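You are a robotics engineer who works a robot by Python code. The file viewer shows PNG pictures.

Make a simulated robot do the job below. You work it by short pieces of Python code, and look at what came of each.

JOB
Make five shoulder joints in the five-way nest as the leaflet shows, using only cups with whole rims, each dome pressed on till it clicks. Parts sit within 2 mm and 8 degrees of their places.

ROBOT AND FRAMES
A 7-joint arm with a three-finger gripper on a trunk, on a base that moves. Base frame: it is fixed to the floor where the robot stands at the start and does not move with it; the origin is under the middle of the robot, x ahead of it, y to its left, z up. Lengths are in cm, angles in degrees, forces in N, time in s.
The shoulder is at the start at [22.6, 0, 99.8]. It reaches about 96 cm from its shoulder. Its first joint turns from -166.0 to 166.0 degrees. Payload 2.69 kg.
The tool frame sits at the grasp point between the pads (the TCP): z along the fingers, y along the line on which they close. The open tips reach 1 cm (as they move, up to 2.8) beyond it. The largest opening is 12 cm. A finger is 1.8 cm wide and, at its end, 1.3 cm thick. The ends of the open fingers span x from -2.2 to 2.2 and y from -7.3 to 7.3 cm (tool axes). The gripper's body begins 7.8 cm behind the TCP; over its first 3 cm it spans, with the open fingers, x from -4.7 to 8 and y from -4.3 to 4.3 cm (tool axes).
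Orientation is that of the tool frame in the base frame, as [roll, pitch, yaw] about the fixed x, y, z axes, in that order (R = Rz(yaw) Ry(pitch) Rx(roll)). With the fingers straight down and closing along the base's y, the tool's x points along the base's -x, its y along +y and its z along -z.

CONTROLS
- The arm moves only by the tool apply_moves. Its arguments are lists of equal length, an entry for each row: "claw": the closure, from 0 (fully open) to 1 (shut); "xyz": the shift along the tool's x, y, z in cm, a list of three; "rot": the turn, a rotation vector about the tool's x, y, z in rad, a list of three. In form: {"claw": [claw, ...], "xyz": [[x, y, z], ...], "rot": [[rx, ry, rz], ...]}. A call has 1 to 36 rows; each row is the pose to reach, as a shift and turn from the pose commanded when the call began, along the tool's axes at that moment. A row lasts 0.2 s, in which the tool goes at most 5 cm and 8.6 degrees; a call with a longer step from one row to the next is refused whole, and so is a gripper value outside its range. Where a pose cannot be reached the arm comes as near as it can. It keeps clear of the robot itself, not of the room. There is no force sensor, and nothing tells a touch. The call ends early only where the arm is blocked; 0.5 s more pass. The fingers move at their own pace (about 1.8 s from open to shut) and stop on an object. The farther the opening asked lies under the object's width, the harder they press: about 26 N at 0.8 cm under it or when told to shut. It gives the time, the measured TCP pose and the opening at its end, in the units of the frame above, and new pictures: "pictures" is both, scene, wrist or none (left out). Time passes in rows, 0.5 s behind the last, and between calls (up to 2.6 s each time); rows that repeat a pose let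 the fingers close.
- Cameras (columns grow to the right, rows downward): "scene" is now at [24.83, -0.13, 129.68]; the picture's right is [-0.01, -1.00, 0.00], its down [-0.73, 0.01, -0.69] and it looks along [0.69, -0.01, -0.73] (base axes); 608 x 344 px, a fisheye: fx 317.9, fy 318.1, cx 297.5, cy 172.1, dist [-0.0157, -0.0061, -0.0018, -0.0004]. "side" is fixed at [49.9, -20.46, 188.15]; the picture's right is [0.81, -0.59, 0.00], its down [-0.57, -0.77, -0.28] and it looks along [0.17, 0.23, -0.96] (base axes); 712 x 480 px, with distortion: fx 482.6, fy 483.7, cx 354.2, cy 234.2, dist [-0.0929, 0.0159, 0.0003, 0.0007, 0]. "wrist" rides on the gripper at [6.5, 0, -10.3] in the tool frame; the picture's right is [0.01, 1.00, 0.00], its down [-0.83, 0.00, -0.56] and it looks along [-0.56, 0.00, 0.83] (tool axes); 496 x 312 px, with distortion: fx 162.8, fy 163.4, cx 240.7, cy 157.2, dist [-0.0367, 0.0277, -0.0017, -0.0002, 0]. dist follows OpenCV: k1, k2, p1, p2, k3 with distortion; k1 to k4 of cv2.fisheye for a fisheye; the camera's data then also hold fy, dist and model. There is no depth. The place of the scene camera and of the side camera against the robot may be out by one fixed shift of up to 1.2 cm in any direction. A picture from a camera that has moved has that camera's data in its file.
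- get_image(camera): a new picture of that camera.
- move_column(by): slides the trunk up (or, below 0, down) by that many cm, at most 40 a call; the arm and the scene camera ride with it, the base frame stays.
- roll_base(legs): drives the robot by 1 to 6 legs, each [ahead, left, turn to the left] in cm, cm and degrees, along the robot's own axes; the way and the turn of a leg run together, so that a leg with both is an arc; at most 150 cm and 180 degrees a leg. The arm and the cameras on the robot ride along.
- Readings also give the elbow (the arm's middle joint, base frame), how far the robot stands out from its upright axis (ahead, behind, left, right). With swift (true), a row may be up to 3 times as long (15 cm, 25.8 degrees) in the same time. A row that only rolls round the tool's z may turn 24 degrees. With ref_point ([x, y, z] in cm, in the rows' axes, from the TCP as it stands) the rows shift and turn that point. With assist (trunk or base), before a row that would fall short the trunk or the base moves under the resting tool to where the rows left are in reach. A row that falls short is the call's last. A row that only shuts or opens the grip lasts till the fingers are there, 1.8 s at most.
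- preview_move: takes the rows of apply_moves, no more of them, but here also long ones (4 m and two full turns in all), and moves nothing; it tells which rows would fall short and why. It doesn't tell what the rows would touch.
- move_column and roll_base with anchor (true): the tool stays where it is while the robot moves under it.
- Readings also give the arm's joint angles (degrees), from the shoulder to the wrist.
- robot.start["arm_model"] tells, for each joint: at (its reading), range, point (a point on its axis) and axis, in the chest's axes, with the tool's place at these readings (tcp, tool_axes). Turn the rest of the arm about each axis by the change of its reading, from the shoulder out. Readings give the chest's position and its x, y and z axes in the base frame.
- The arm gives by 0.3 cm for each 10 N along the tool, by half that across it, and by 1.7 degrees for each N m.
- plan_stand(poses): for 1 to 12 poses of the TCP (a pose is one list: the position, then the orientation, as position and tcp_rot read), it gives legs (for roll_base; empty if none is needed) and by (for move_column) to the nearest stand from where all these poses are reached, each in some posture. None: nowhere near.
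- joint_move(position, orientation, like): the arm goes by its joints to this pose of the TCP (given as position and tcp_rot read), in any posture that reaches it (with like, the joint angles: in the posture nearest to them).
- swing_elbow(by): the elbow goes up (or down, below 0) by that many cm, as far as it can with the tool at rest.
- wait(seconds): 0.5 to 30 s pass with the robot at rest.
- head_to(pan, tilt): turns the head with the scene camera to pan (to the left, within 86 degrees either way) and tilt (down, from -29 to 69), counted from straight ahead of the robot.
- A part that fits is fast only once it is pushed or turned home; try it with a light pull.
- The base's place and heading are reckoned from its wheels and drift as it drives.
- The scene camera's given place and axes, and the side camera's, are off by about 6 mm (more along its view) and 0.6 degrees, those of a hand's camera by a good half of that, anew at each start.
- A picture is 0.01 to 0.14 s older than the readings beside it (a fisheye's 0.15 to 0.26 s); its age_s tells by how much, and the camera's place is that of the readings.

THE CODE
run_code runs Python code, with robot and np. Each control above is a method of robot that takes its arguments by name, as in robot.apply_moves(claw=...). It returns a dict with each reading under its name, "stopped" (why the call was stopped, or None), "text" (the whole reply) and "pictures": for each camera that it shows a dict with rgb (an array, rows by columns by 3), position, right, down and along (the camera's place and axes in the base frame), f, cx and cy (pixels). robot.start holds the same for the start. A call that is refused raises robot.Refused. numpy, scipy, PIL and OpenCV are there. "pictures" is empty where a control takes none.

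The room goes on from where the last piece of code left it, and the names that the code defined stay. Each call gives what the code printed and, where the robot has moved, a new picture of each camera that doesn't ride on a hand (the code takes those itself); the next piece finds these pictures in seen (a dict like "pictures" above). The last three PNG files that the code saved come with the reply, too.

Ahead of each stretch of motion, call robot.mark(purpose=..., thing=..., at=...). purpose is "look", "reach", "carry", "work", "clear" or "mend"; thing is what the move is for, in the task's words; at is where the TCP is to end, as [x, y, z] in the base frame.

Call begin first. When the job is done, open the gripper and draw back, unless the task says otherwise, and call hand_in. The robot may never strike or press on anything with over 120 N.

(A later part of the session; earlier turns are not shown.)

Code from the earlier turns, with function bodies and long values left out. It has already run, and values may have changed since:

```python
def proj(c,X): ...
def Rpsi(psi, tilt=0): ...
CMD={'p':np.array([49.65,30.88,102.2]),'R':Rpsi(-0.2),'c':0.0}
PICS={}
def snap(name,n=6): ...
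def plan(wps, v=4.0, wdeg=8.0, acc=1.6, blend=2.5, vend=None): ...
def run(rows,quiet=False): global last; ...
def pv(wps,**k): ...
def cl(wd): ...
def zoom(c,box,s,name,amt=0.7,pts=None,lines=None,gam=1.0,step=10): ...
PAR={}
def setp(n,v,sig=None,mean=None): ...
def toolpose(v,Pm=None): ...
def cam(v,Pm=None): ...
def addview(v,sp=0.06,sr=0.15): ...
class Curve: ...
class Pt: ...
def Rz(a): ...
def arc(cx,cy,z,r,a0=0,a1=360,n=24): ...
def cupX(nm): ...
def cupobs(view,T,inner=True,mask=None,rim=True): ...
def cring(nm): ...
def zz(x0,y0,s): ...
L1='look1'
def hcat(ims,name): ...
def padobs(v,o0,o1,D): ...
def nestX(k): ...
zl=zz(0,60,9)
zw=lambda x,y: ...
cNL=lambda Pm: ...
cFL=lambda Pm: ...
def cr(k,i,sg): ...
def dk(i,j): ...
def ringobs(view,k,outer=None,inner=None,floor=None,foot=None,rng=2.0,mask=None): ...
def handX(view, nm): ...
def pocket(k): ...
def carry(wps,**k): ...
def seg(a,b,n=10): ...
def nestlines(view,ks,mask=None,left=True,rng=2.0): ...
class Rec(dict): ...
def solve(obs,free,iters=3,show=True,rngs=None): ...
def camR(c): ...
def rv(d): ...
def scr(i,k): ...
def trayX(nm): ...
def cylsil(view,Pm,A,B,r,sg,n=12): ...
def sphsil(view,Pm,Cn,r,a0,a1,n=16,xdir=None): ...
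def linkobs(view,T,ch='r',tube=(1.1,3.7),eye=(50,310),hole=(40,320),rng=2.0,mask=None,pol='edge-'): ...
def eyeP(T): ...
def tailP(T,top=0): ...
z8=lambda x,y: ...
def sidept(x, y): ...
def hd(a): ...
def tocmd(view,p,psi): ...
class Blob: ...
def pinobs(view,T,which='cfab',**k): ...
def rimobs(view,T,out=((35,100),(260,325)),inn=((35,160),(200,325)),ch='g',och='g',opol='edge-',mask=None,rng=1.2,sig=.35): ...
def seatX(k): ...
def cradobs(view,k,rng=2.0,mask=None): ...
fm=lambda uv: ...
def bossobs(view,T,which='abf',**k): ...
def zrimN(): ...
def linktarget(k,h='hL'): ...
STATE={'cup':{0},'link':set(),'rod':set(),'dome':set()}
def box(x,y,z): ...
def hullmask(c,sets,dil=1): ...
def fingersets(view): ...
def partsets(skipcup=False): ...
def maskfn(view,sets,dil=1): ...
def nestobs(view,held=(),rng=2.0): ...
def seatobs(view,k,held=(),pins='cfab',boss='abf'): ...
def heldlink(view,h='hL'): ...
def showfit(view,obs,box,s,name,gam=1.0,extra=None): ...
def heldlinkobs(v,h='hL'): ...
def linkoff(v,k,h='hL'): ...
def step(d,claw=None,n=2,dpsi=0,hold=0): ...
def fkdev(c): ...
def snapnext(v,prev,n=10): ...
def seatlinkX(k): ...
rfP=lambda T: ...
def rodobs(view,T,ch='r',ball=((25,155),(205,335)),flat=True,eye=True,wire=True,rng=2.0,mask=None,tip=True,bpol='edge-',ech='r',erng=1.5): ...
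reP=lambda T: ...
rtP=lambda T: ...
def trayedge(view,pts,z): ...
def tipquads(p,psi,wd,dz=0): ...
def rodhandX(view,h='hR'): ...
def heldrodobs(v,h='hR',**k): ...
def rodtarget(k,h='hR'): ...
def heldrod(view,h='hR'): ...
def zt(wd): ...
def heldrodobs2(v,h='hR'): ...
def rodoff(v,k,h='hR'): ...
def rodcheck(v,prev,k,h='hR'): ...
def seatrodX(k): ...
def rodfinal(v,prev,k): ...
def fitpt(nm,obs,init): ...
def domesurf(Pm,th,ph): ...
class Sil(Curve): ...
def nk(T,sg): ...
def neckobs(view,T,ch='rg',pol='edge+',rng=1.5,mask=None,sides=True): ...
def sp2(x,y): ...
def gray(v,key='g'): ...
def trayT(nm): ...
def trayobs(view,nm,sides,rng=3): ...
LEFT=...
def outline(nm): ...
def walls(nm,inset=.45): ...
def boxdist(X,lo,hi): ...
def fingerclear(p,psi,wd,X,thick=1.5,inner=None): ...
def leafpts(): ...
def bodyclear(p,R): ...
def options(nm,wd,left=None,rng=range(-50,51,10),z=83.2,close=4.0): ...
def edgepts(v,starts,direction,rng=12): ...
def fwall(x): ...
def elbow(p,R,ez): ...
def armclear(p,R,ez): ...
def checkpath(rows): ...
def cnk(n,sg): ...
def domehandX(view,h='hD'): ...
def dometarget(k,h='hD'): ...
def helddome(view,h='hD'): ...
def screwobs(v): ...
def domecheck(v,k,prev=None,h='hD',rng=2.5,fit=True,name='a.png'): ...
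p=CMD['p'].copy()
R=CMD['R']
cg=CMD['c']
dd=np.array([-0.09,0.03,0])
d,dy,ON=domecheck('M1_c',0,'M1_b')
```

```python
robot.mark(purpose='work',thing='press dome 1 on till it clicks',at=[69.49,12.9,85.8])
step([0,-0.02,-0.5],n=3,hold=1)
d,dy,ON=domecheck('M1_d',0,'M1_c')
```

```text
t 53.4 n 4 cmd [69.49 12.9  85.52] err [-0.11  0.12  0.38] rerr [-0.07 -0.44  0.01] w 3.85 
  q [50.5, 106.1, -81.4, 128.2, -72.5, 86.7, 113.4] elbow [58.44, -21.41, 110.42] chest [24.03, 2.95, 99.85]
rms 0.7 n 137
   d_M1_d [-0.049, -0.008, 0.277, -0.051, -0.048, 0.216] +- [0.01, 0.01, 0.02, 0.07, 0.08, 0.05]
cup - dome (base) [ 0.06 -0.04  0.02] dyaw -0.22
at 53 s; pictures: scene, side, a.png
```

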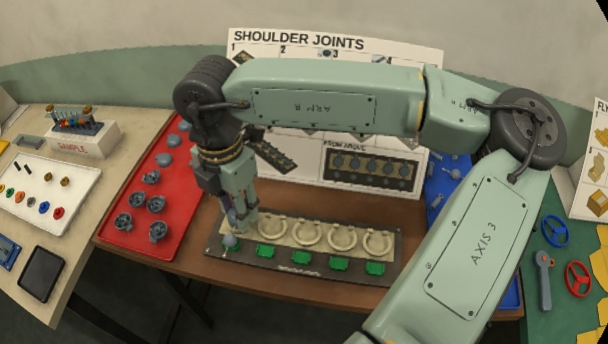

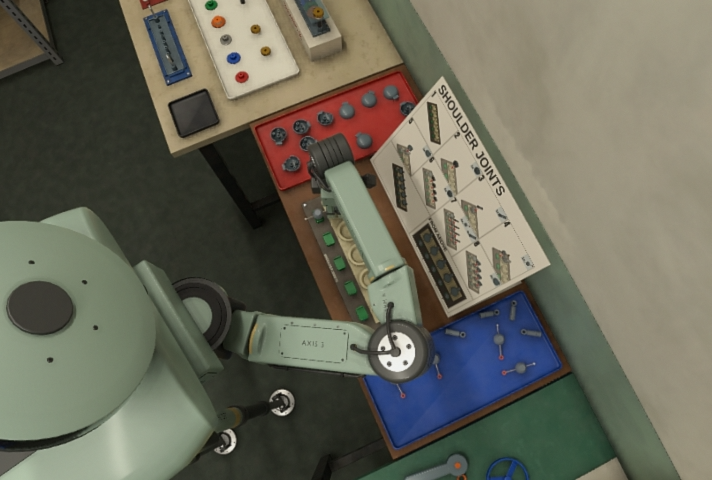

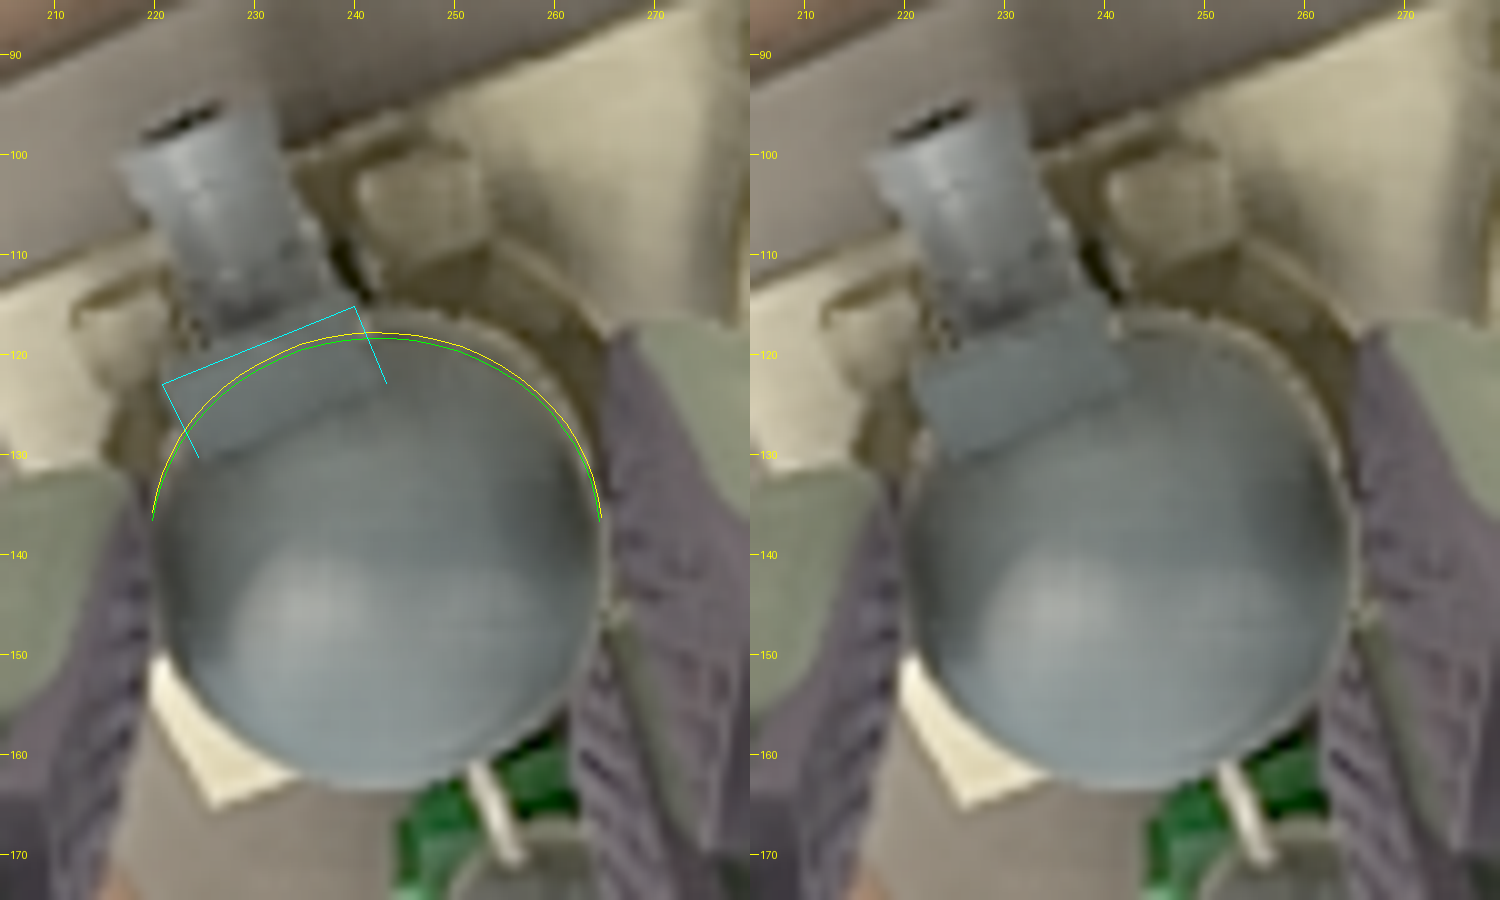

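```python
step([0.08,-0.03,-0.5],n=3,hold=1)
d,dy,ON=domecheck('M1_e',0,'M1_d')
print([round(float(toolpose(v)[0][2]),3) for v in('M1_b','M1_c','M1_d','M1_e')],[np.round(fkdev(PICS[v])[:3]+PICS[v]['cmd_p'],2) for v in('M1_b','M1_c','M1_d','M1_e')])
```

```text
t 54.3 n 4 cmd [69.57 12.87 85.02] err [-0.02 -0.11  0.6 ] rerr [ 0.05 -0.28  0.21] w 3.85 
  q [50.4, 105.9, -81.8, 128.0, -72.7, 86.5, 113.1] elbow [58.74, -21.44, 110.33] chest [24.02, 2.93, 100.01]
rms 0.71 n 133
   d_M1_e [-0.048, 0.018, 0.579, 0.07, 0.1, 0.257] +- [0.01, 0.01, 0.02, 0.07, 0.08, 0.05]
cup - dome (base) [-0.02 -0.04  0.22] dyaw -0.26
[86.222, 86.01, 85.792, 85.594] [array([69.54, 13.04, 86.24]), array([69.45, 13.12, 86.01]), array([69.39, 13.14, 85.78]), array([69.51, 13.17, 85.7 ])]
at 54 s; pictures: scene, side, a.png
```

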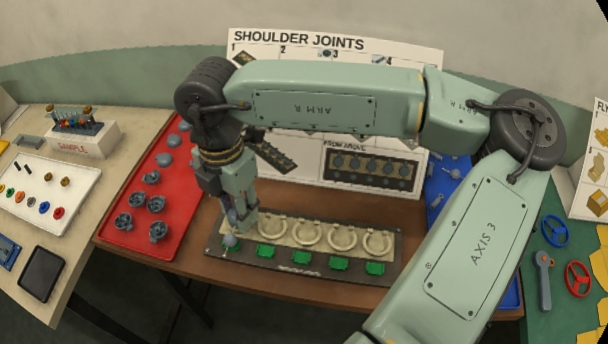

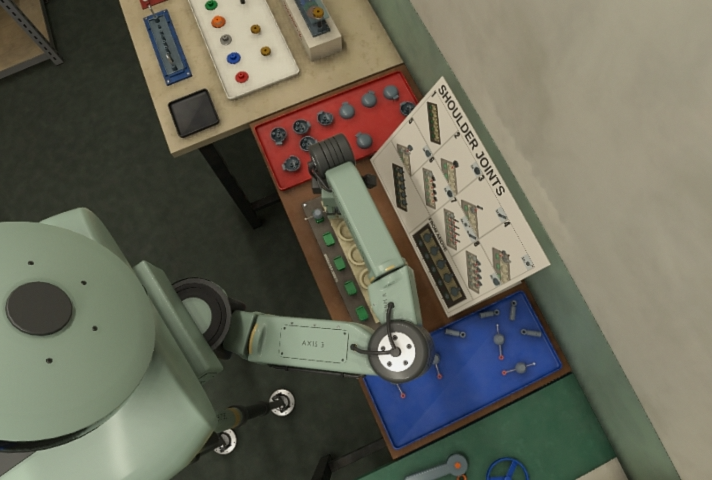

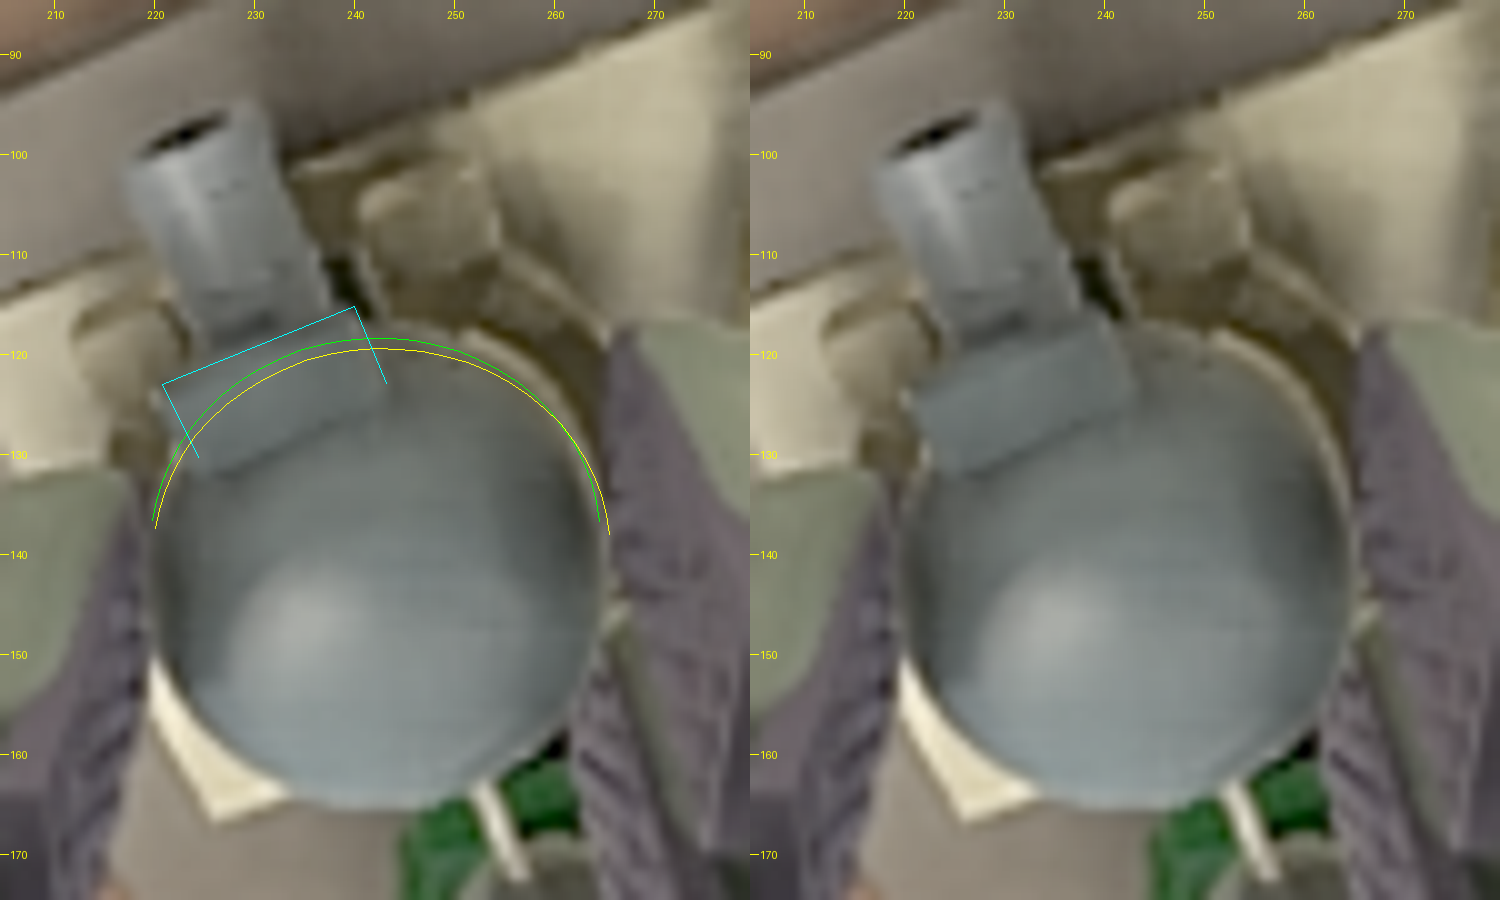

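```python
p=CMD['p'].copy();R=CMD['R'];cg=CMD['c']
p1=p+[-0.06,0.02,0.5]; p2=np.array([69.50,12.89,85.93])
run([(p1,R,cg),(p1,R,cl(4.4)),(p2,R,cl(4.4)),(p2,R,cl(4.4)),(p2,R,cl(3.3))])
snap('M1_f',12); addview('M1_f',.15,.3); d,dy,ON=domecheck('M1_f',0,name='b.png')
step([0,0,0.45],n=2)
d,dy,ON=domecheck('M1_g',0,'M1_f')
hcat([zoom(PICS[vv],(205,85,285,205),9,None,gam=.6) for vv in('M1_f','M1_g')],'c.png')
```

```text
t 56.7 n 5 cmd [69.5  12.89 85.93] err [0.   0.1  0.07] rerr [-0.08  0.06  0.21] w 3.85 
  q [50.5, 106.1, -81.3, 127.7, -71.9, 86.8, 112.9] elbow [58.58, -21.61, 110.39] chest [24.08, 2.92, 99.91]
rms 0.74 n 136
   d_M1_f [0.018, 0.02, -0.04, 0.14, 0.427, 0.246] +- [0.02, 0.01, 0.02, 0.1, 0.12, 0.06]
cup - dome (base) [ 0.   -0.07 -0.07] dyaw -0.25
t 57.5 n 2 cmd [69.5  12.89 86.38] err [-0.09  0.08 -0.06] rerr [-0.06 -0.08  0.21] w 3.85 
  q [50.7, 106.4, -80.7, 127.7, -71.5, 87.0, 112.9] elbow [58.79, -21.52, 110.8] chest [24.08, 2.92, 99.91]
rms 0.77 n 142
   d_M1_g [-0.01, 0.021, -0.094, 0.101, 0.238, 0.231] +- [0.01, 0.01, 0.02, 0.08, 0.09, 0.05]
cup - dome (base) [ 0.02 -0.07 -0.47] dyaw -0.24
at 58 s; pictures: scene, side, b.png, a.png, c.png
```

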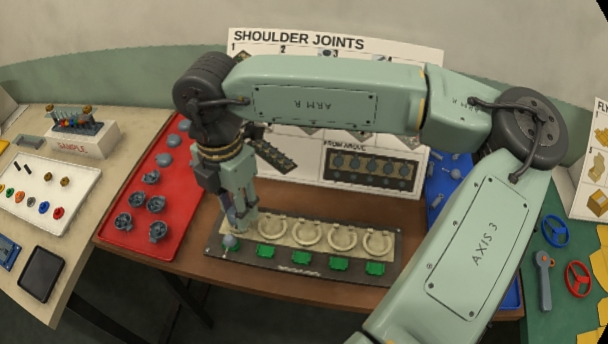

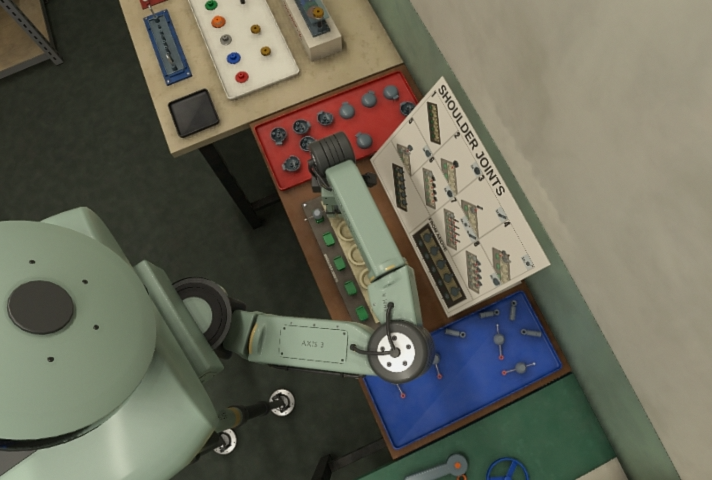

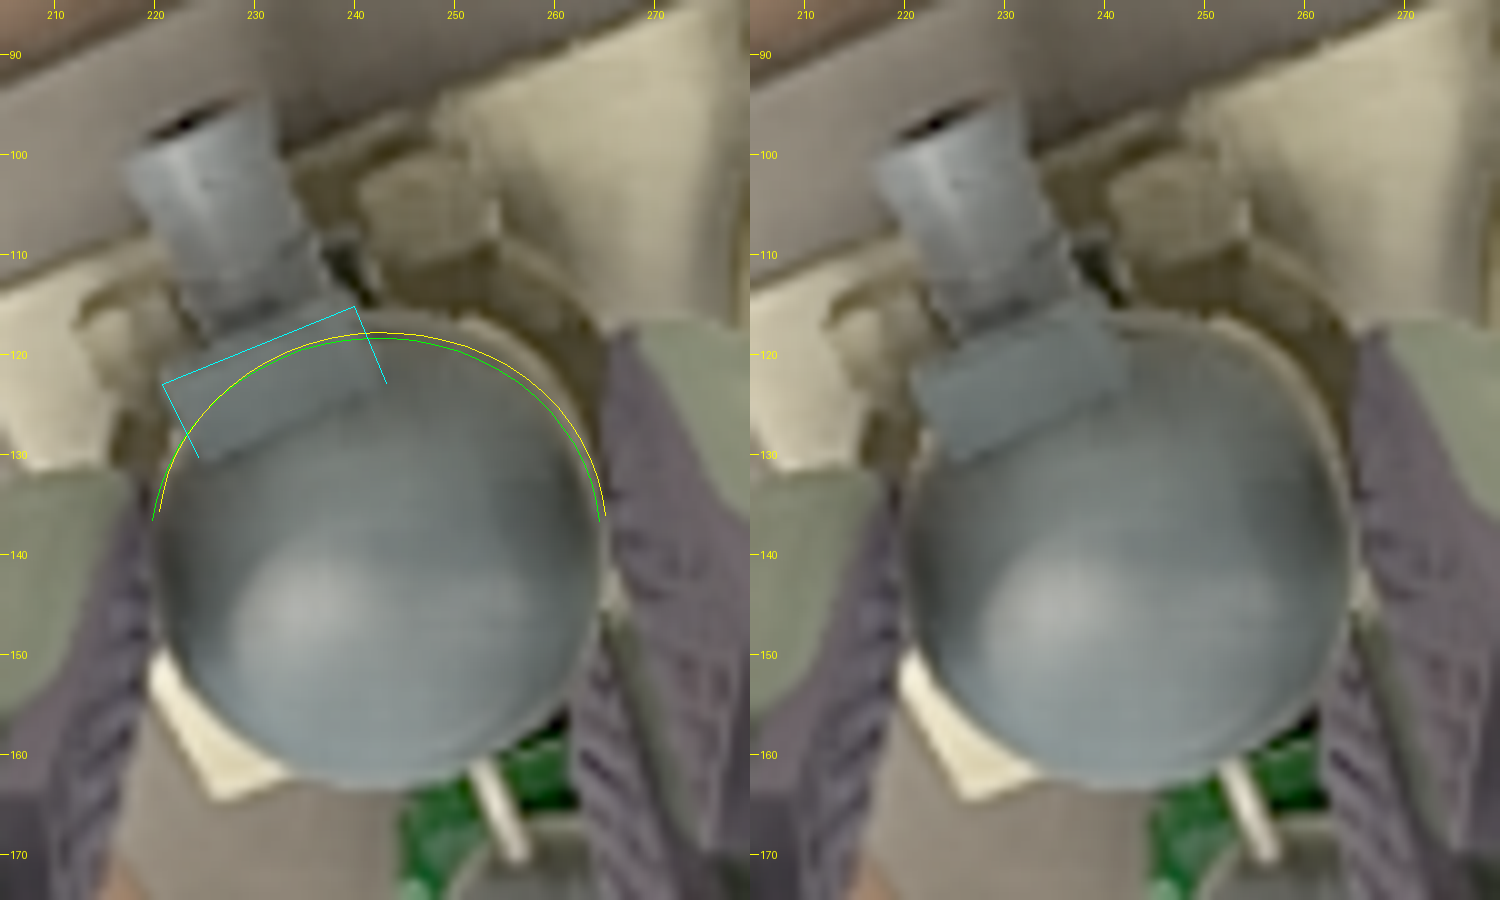

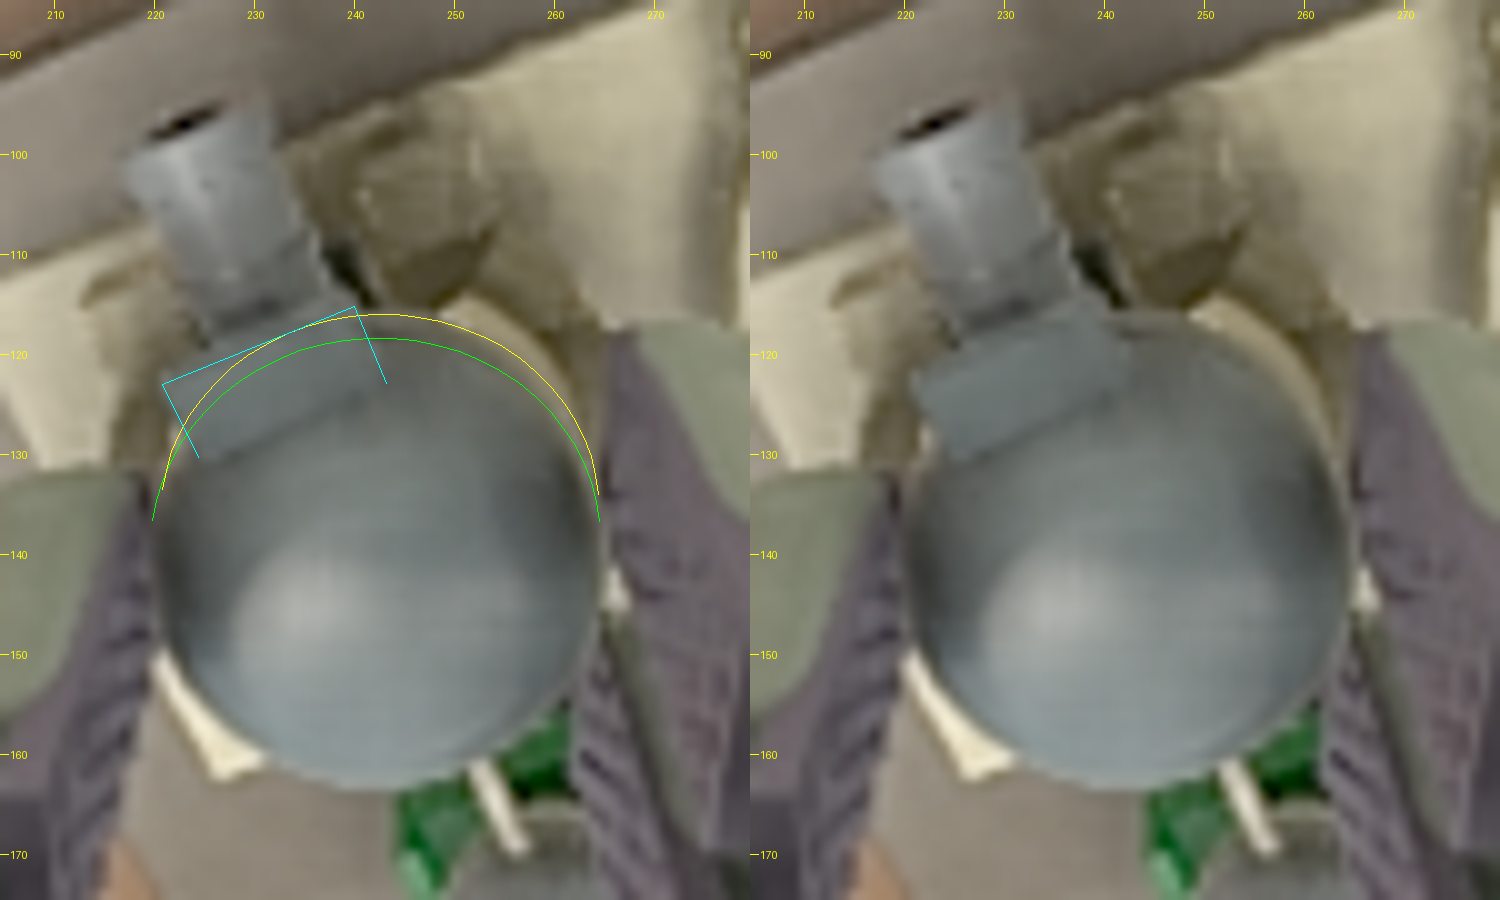

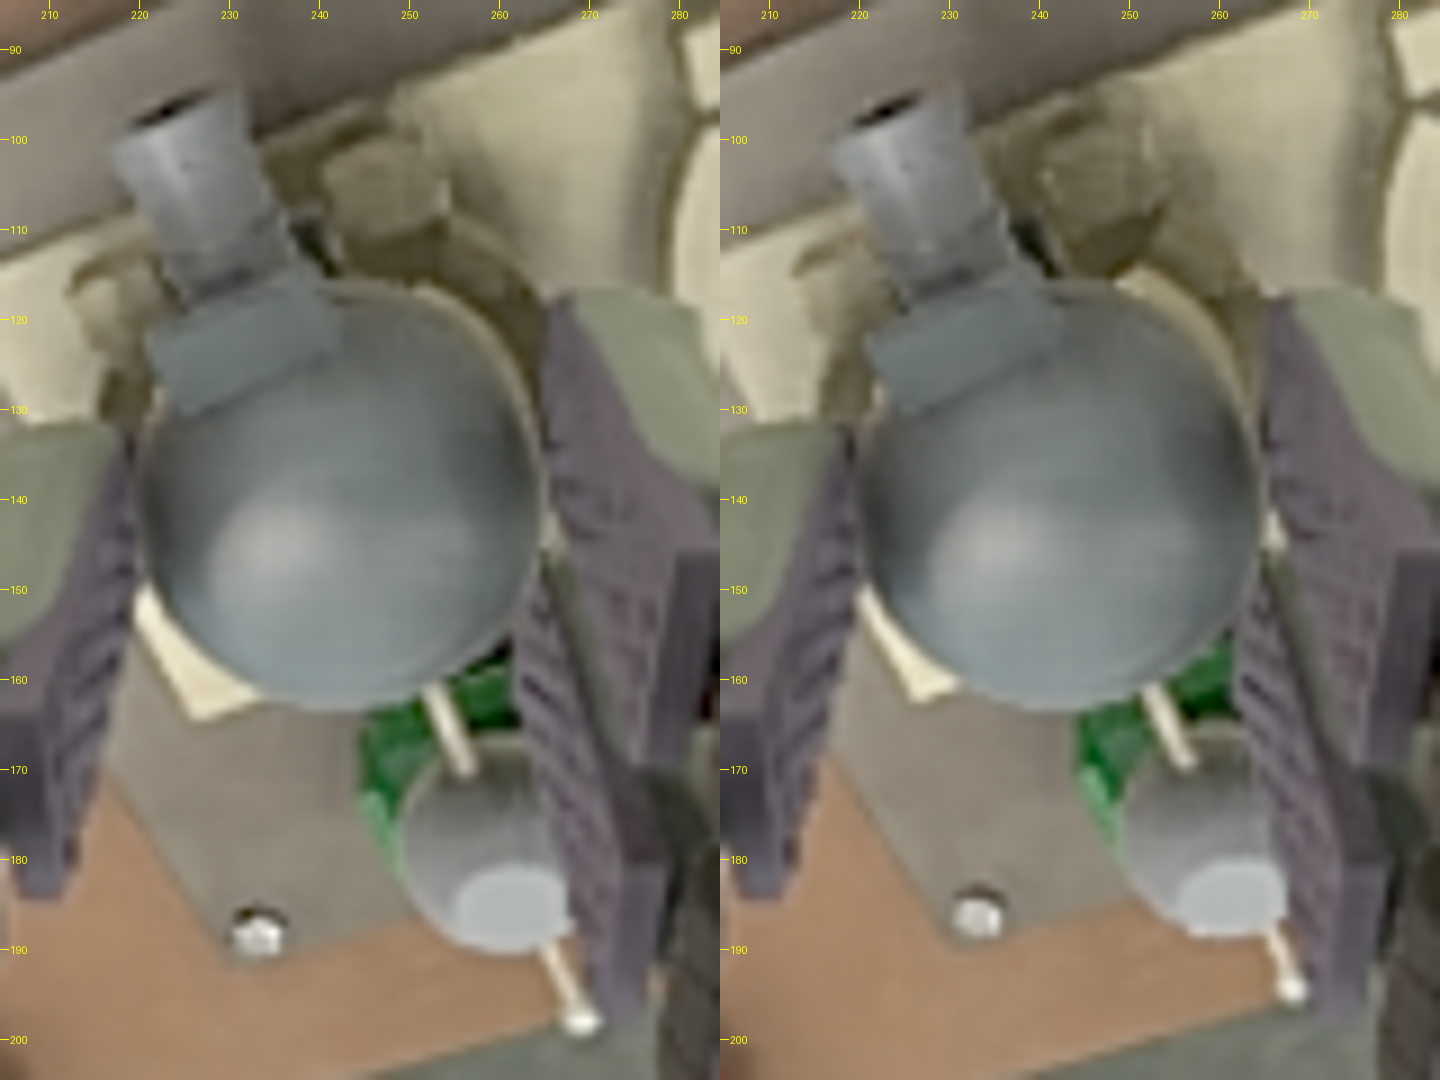

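```python
p=CMD['p']+[0.0,-0.04,0];R=CMD['R'];cg=CMD['c']
run([(p+[0,0,-.3],R,cg),(p+[0,0,-.58],R,cg),(p+[0,0,-.58],R,cg),(p+[0,0,-.56],R,cl(4.8))])
robot.mark(purpose='clear',thing='joint 1',at=[69.5,12.85,89])
STATE['dome'].add(0); LEFT.discard('domec')
d,dy,ON=domecheck('M1_h',0,'M1_g')
zoom(PICS['M1_h'],(195,80,295,210),9,'b.png',gam=.6)
for n in 'BCDG': options('cup'+n,4.7,z=84.05,rng=range(-45,46,10))
```

```text
t 58.9 n 4 cmd [69.5  12.85 85.82] err [ 0.07  0.11 -0.02] rerr [-0.06 -0.08  0.21] w 4.78 
  q [50.7, 106.1, -81.5, 127.9, -72.2, 86.6, 112.9] elbow [58.58, -21.93, 110.15] chest [24.08, 2.92, 99.91]
rms 0.67 n 135
   d_M1_h [0.057, -0.003, -0.05, 0.094, 0.262, 0.256] +- [0.01, 0.01, 0.01, 0.07, 0.09, 0.05]
cup - dome (base) [-0.04 -0.    0.04] dyaw -0.26
cupB  -168:[1.1 0.9 -0.4 18.7] -158:[0.5 1.1 -0.2 18.8] -148:[-0.1 0.9 0.2 19.0] -138:[-0.4 0.6 0.6 19.1] -128:[-0.4 0.4 1.0 18.8] -118:[-0.1 0.3 1.3 18.7] -108:[0.0 0.3 1.0 18.8] -98:[-0.0 0.3 0.7 19.1] -88:[-0.2 0.3 0.4 19.5] -78:[-0.4 0.4 0.0 20.2]
cupB  -348:[2.0 0.4 0.0 18.7] -338:[1.8 0.2 0.4 18.8] -328:[1.2 -0.0 0.7 19.0] -318:[0.6 -0.1 1.0 19.1] -308:[0.1 -0.1 1.3 18.8] -298:[-0.0 -0.0 1.0 18.7] -288:[0.0 0.2 0.6 18.8] -278:[-0.0 0.2 0.2 19.1] -268:[-0.0 -0.0 -0.2 18.8] -258:[0.2 -0.1 -0.4 18.1]
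cupC  -66:[-0.1 5.3 -0.4 13.7] -56:[-0.6 4.9 -0.2 14.2] -46:[-0.7 4.6 0.2 14.3] -36:[-0.6 4.5 0.6 13.9] -26:[-0.7 4.4 1.0 13.1] -16:[-0.5 4.4 1.3 12.4] -6:[-0.7 4.4 1.0 11.9] 3:[-0.6 4.4 0.7 11.5] 13:[-0.6 4.5 0.4 11.3] 23:[-0.7 4.7 0.0 11.4]
cupC  -246:[0.5 4.3 0.0 10.9] -236:[0.3 4.0 0.4 10.8] -226:[-0.1 3.9 0.7 11.1] -216:[-0.4 3.9 1.0 11.0] -206:[-0.6 4.1 1.3 10.8] -196:[-0.7 4.3 1.0 11.1] -186:[-0.7 4.3 0.6 11.8] -176:[-0.5 4.0 0.2 11.5] -166:[-0.3 3.9 -0.2 11.3] -156:[0.2 3.9 -0.4 11.4]
cupD  -53:[0.3 0.7 -0.4 17.3] -43:[-0.2 0.6 -0.2 16.6] -33:[-0.5 0.7 0.2 15.9] -23:[-0.7 0.8 0.6 15.2] -13:[-0.7 1.2 1.0 14.8] -3:[-0.7 0.9 1.3 14.6] 6:[-0.4 0.7 1.0 14.5] 16:[-0.1 0.6 0.7 14.7] 26:[0.2 0.6 0.4 15.0] 36:[-0.3 0.8 0.0 14.8]
cupD  -233:[-0.7 1.5 0.0 13.8] -223:[-0.6 1.3 0.4 13.5] -213:[-0.6 1.1 0.7 13.5] -203:[-0.7 1.1 1.0 14.0] -193:[-0.5 1.2 1.3 14.8] -183:[-0.7 1.1 1.0 14.6] -173:[-0.6 1.1 0.6 14.5] -163:[-0.7 1.2 0.2 14.7] -153:[-0.7 1.5 -0.2 15.0] -143:[-0.2 1.8 -0.4 14.8]
cupG  40:[-0.1 0.1 -0.4 0.3] 50:[0.3 -0.1 -0.2 0.5] 60:[0.9 -0.2 0.2 0.4] 70:[1.3 -0.2 0.6 0.6] 80:[1.8 -0.2 1.0 1.9] 90:[2.4 -0.2 1.3 2.9] 100:[2.9 -0.2 1.0 2.5] 110:[2.8 -0.0 0.7 2.5] 120:[2.3 0.2 0.4 3.0] 130:[1.8 0.6 0.0 3.1]
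cupG  -139:[1.0 -0.5 0.0 3.1] -129:[1.6 -0.5 0.4 3.1] -119:[2.2 -0.5 0.7 3.1] -109:[2.6 -0.3 1.0 3.1] -99:[3.1 -0.2 1.3 3.1] -89:[2.6 -0.5 1.0 2.9] -79:[2.0 -0.5 0.6 2.5] -69:[1.5 -0.5 0.2 2.5] -59:[1.0 -0.4 -0.2 3.0] -49:[0.5 -0.3 -0.4 3.1]
at 59 s; pictures: scene, side, a.png, b.png
```

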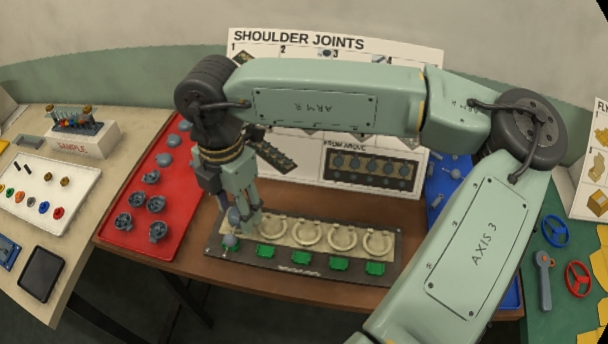

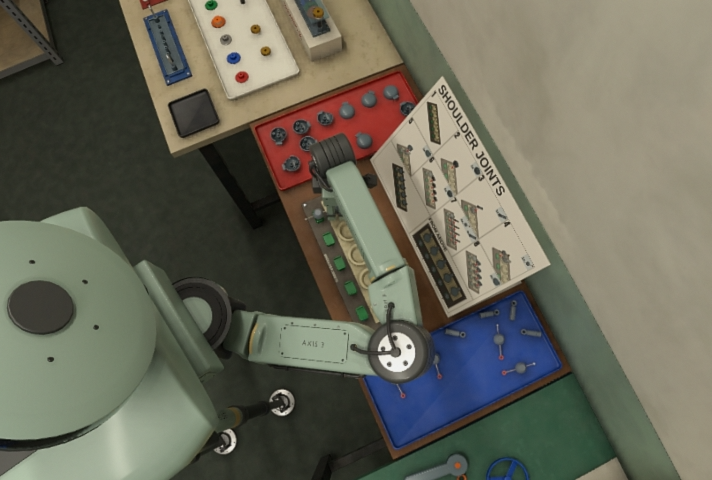

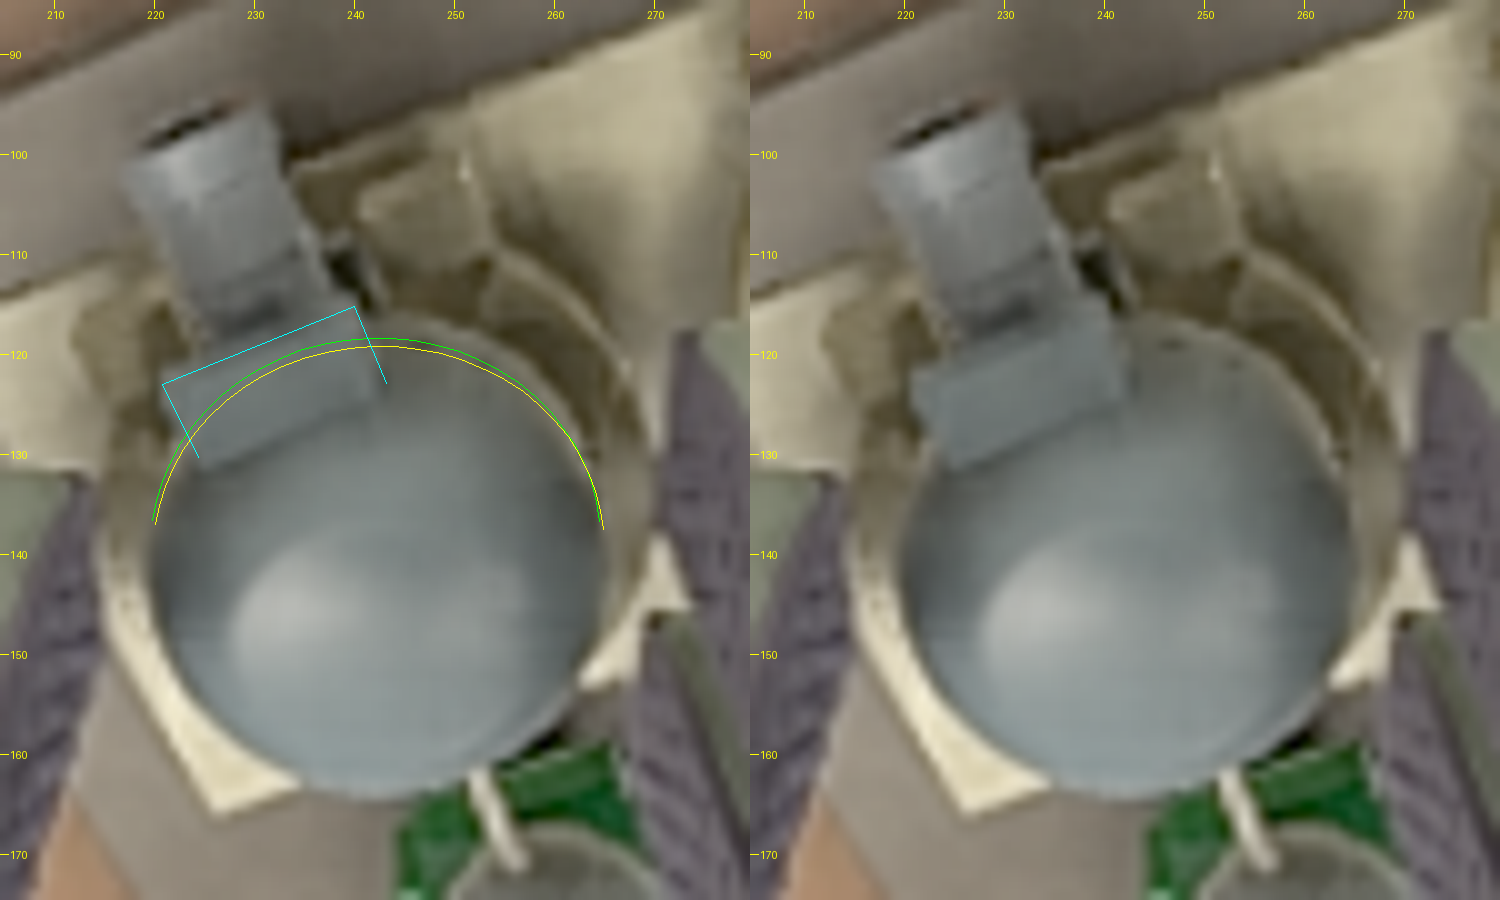

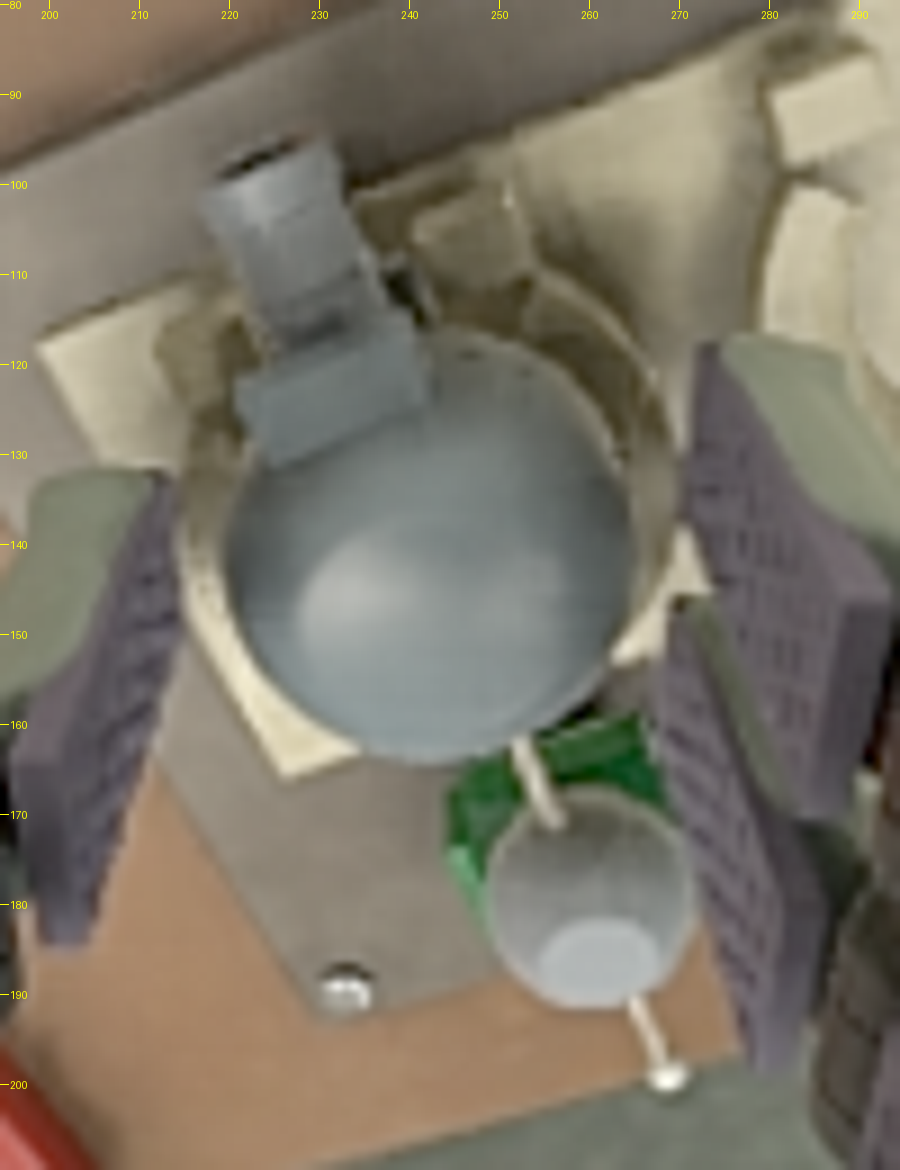

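```python
setp('lug',[2.15,2.9,0.9,1.65,82.4],[.5,.5,.5,.5,1])
def lugP(k,i,j,sg): return lambda Pm:nestX(k)(Pm,[Pm['lug'][i],sg*Pm['lug'][2+j],Pm['lug'][4]])
zk=zz(130,10,8); zr=zz(180,0,5)
LP=[Pt('K1_a',lugP(1,0,1,-1),zk(238,927)),Pt('K1_a',lugP(1,1,1,-1),zk(247,990)),Pt('K1_a',lugP(1,0,0,1),zk(472,928)),Pt('K1_a',lugP(1,1,0,1),zk(476,989)),Pt('K1_a',lugP(1,1,1,1),zk(553,989)),
    Pt('Q1_a',lugP(1,1,1,1),zr(617,172)),Pt('Q1_a',lugP(1,1,0,1),zr(686,171)),Pt('Q1_a',lugP(1,0,0,1),zr(680,231)),Pt('Q1_a',lugP(1,1,1,-1),zr(890,170)),Pt('Q1_a',lugP(1,0,1,-1),zr(876,230)),
    Pt('Q1_a',lugP(2,1,1,-1),zr(1152,154)),Pt('Q1_a',lugP(2,0,1,-1),zr(1124,219)),Pt(L1,lugP(0,1,1,1),zl(1208,882)),Pt(L1,lugP(0,1,1,-1),zl(962,882))]
solve(LP,['lug'])
def nestclear(k,psi,wd,off=(0,0)):
    p=nestX(k)(PAR,[off[0],off[1],0])[0]; lg=PAR['lug']; out={}
    lugs=np.vstack([nestX(j)(PAR,np.array([[x,sg*y,0] for x in np.linspace(lg[0],lg[1],5) for y in np.linspace(lg[2],lg[3],5) for sg in(1,-1)])) for j in range(5)])
    crad=np.vstack([nestX(j)(PAR,np.r_[seg([-5.8,1.48,0],[-4.1,1.48,0]),seg([-5.8,-1.48,0],[-4.1,-1.48,0]),seg([-4.1,-1.48,0],[-4.1,1.48,0])]) for j in range(5)])
    oth=[nestX(j)(PAR,arc(0,0,0,2.0,n=72)) for j in STATE['cup'] if j!=k]+[nestX(j)(PAR,np.r_[seg([2,.58,0],[4.05,.58,0]),seg([2,-.58,0],[4.05,-.58,0])]) for j in STATE['link']]+[nestX(j)(PAR,np.r_[arc(-5,0,0,1.2),seg([-4,0,0],[-2,0,0])]) for j in STATE['rod']]
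    return dict(lug=round(fingerclear(p,psi,wd,lugs,inner=3.85),2),cradle=round(fingerclear(p,psi,wd,crad,inner=3.85),2),parts=round(fingerclear(p,psi,wd,np.vstack(oth),1.6,inner=3.85),2))
for psi in(-228.7,-225,-192): print(psi,nestclear(1,psi,4.6))
for psi in range(-244,-228,2):
    X=np.vstack([outline(n) for n in LEFT if n!='cupC']); p=np.r_[PAR['cupC'][:2],0]
    print(psi,[round(fingerclear(p,psi,wd,X,1.45),2) for wd in(4.5,4.7)],round(fingerclear(p,psi,3.9,outline('cupC')[72:]),2))
```

```text
rms 25.87 n 28
   lug [1.953, 2.648, 0.942, 1.89, 82.102] +- [0.02, 0.01, 0.03, 0.02, 0.03]
-228.7 {'lug': np.float64(-0.46), 'cradle': np.float64(0.21), 'parts': np.float64(1.02)}
-225 {'lug': np.float64(-0.29), 'cradle': np.float64(0.44), 'parts': np.float64(0.81)}
-192 {'lug': np.float64(0.03), 'cradle': np.float64(1.96), 'parts': np.float64(0.32)}
-244 [np.float64(0.64), np.float64(0.54)] 0.11
-242 [np.float64(0.61), np.float64(0.51)] 0.18
-240 [np.float64(0.57), np.float64(0.47)] 0.22
-238 [np.float64(0.52), np.float64(0.42)] 0.26
-236 [np.float64(0.47), np.float64(0.37)] 0.32
-234 [np.float64(0.4), np.float64(0.3)] 0.38
-232 [np.float64(0.28), np.float64(0.23)] 0.44
-230 [np.float64(0.15), np.float64(0.14)] 0.51
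at 59 s; pictures: none, as the robot has not moved
```

```python
LP[10]=Pt('Q1_a',lugP(2,1,0,1),zr(1152,154)); LP[11]=Pt('Q1_a',lugP(2,0,0,1),zr(1124,219))
solve(LP,['lug'],iters=5)
for psi in(-228.7,-225,-192): print(psi,nestclear(1,psi,4.6))
print('rim z',zrimN())
```

```text
rms 1.1 n 28
   lug [1.976, 2.65, 0.94, 1.893, 82.109] +- [0.02, 0.01, 0.02, 0.02, 0.03]
-228.7 {'lug': np.float64(-0.44), 'cradle': np.float64(0.21), 'parts': np.float64(1.02)}
-225 {'lug': np.float64(-0.27), 'cradle': np.float64(0.44), 'parts': np.float64(0.81)}
-192 {'lug': np.float64(0.03), 'cradle': np.float64(1.96), 'parts': np.float64(0.32)}
rim z 82.92208724623929
at 59 s; pictures: none, as the robot has not moved
```

```python
def cupview(v,names,rng=2.5,show=True):
    m=maskfn(v,fingersets(v)); O=[]; c=cam(v)
    for n in names:
        if np.linalg.norm(PAR['cup'+n][:2]-c['position'][:2])>16: continue
        if n=='F': O.append(Curve(v,lambda Pm:cupX('cupF')(Pm,arc(0,0,0,1.9,40,230,24)),rng=rng,mask=m))
        else:
            o=cupobs(v,cupX('cup'+n),mask=m); o[0].rng=o[1].rng=rng; O+=o
    solve([o for o in O if o.rng==rng],['d_'+v],show=False,iters=2); solve(O,['d_'+v],show=show); return O
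cC=PAR['cupC']; p=CMD['p'].copy(); psiC=-238
robot.mark(purpose='reach',thing='cup with a whole rim',at=[float(cC[0]),float(cC[1]),84.1])
wps=[([p[0],p[1],89.0],CMD['R'],cl(4.8)),([cC[0],cC[1],88.6],Rpsi(psiC),cl(4.6)),([cC[0],cC[1],85.7],Rpsi(psiC),cl(4.6))]
rows=plan(wps,v=4.3,vend=.9); assert checkpath(rows)>1; pv(wps,v=4.3,vend=.9); run(rows)
v='C_h'; c=snap(v,10); addview(v,.15,.3); O=cupview(v,'BCDF')
print('cup in hand axes',Rz(psiC).T@(np.r_[cC[:2],PAR['zrim']]-toolpose(v)[0]))
g=np.r_[cC[:2],PAR['zrim'][0]-.62+2.79]
showfit(v,O,(110,20,390,230),5,'a.png',extra=tipquads(g+[0,0,.6],psiC,4.6))
```

```text
clear body/arm [ 9.7 15.8]
10 every row is in reach
t 61.3 n 10 cmd [73.2  30.75 85.7 ] err [-0.01  0.14  0.11] rerr [-0.15 -0.33 -0.1 ] w 4.68 
  q [18.7, 108.1, -89.3, 106.1, -72.7, 85.9, 144.6] elbow [67.42, -4.75, 110.97] chest [24.05, 2.93, 99.75]
rms 0.73 n 208
   d_C_h [-0.041, 0.091, 0.08, -0.243, -0.538, 0.04] +- [0.01, 0.01, 0.02, 0.17, 0.14, 0.06]
cup in hand axes [-0.1   0.01 -3.86]
at 61 s; pictures: scene, side, a.png
```

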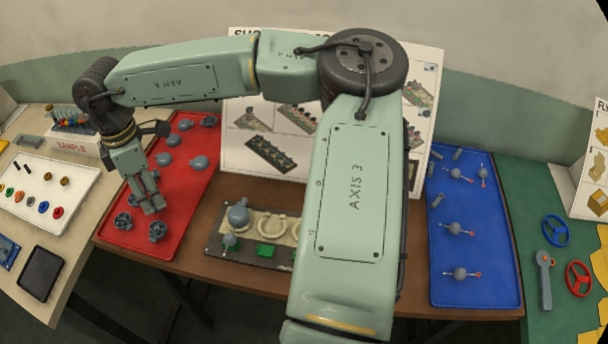

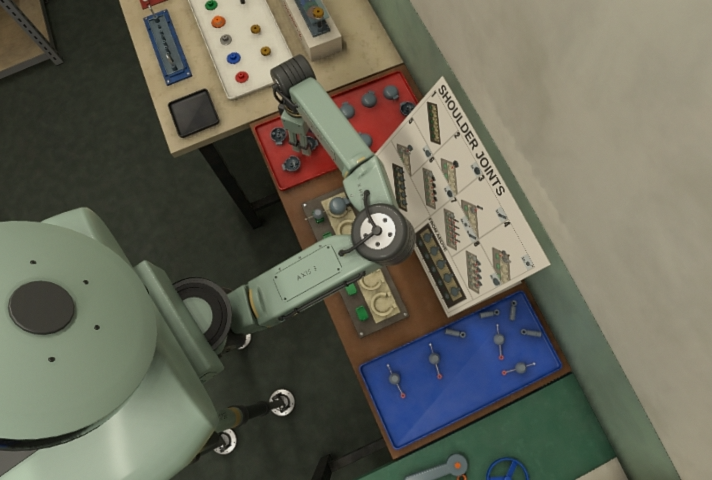

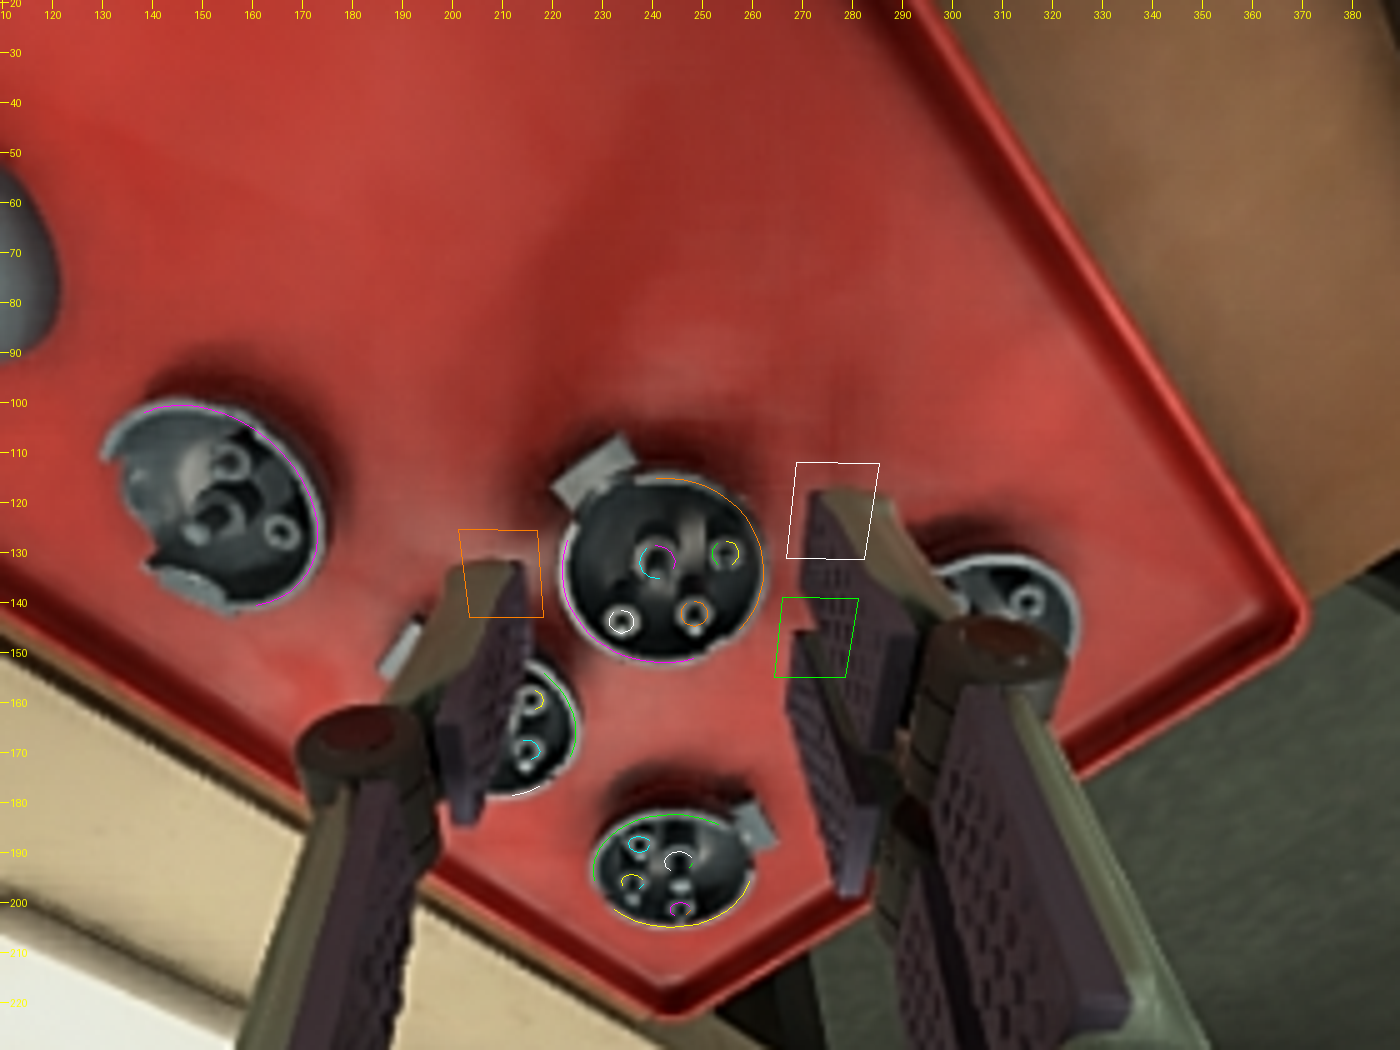

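```python
def gripcup(n,psi,view,wd=4.6):
    cc=PAR['cup'+n]; g=np.r_[cc[:2],PAR['zrim'][0]-.62+2.79]; pg,Rg=tocmd(view,g,psi)
    run(plan([(pg+[0,0,1.0],Rg,cl(wd)),(pg,Rg,cl(wd))],v=1.5,acc=0.6,blend=.4)+[(pg,Rg,cl(3.3))])
    v=n+'_g'; snapnext(v,view); LEFT.discard('cup'+n)
    setp('hC',[0,0.03,-2.17,0,0,cc[2]-psi],[.2,.1,.06,1.5,1.5,5]); O=cupobs(v,handX(v,'hC'),mask=maskfn(v,fingersets(v),0))+pinobs(v,handX(v,'hC'),'cf'); solve(O,['hC'])
    showfit(v,O,(195,100,290,185),9,'a.png',gam=.7)
gripcup('C',psiC,'C_h')
```

```text
t 63.4 n 5 cmd [73.24 30.66 84.01] err [ 0.07  0.15 -0.03] rerr [-0.15 -0.33  0.04] w 3.95 
  q [18.8, 107.0, -90.9, 106.9, -74.2, 84.4, 145.0] elbow [67.7, -4.93, 109.9] chest [24.05, 2.93, 99.75]
rms 1.04 n 78
   hC [0.046, 0.019, -2.12, 0.212, 1.139, 216.08] +- [0.02, 0.01, 0.04, 0.65, 0.69, 0.54]
at 63 s; pictures: scene, side, a.png
```

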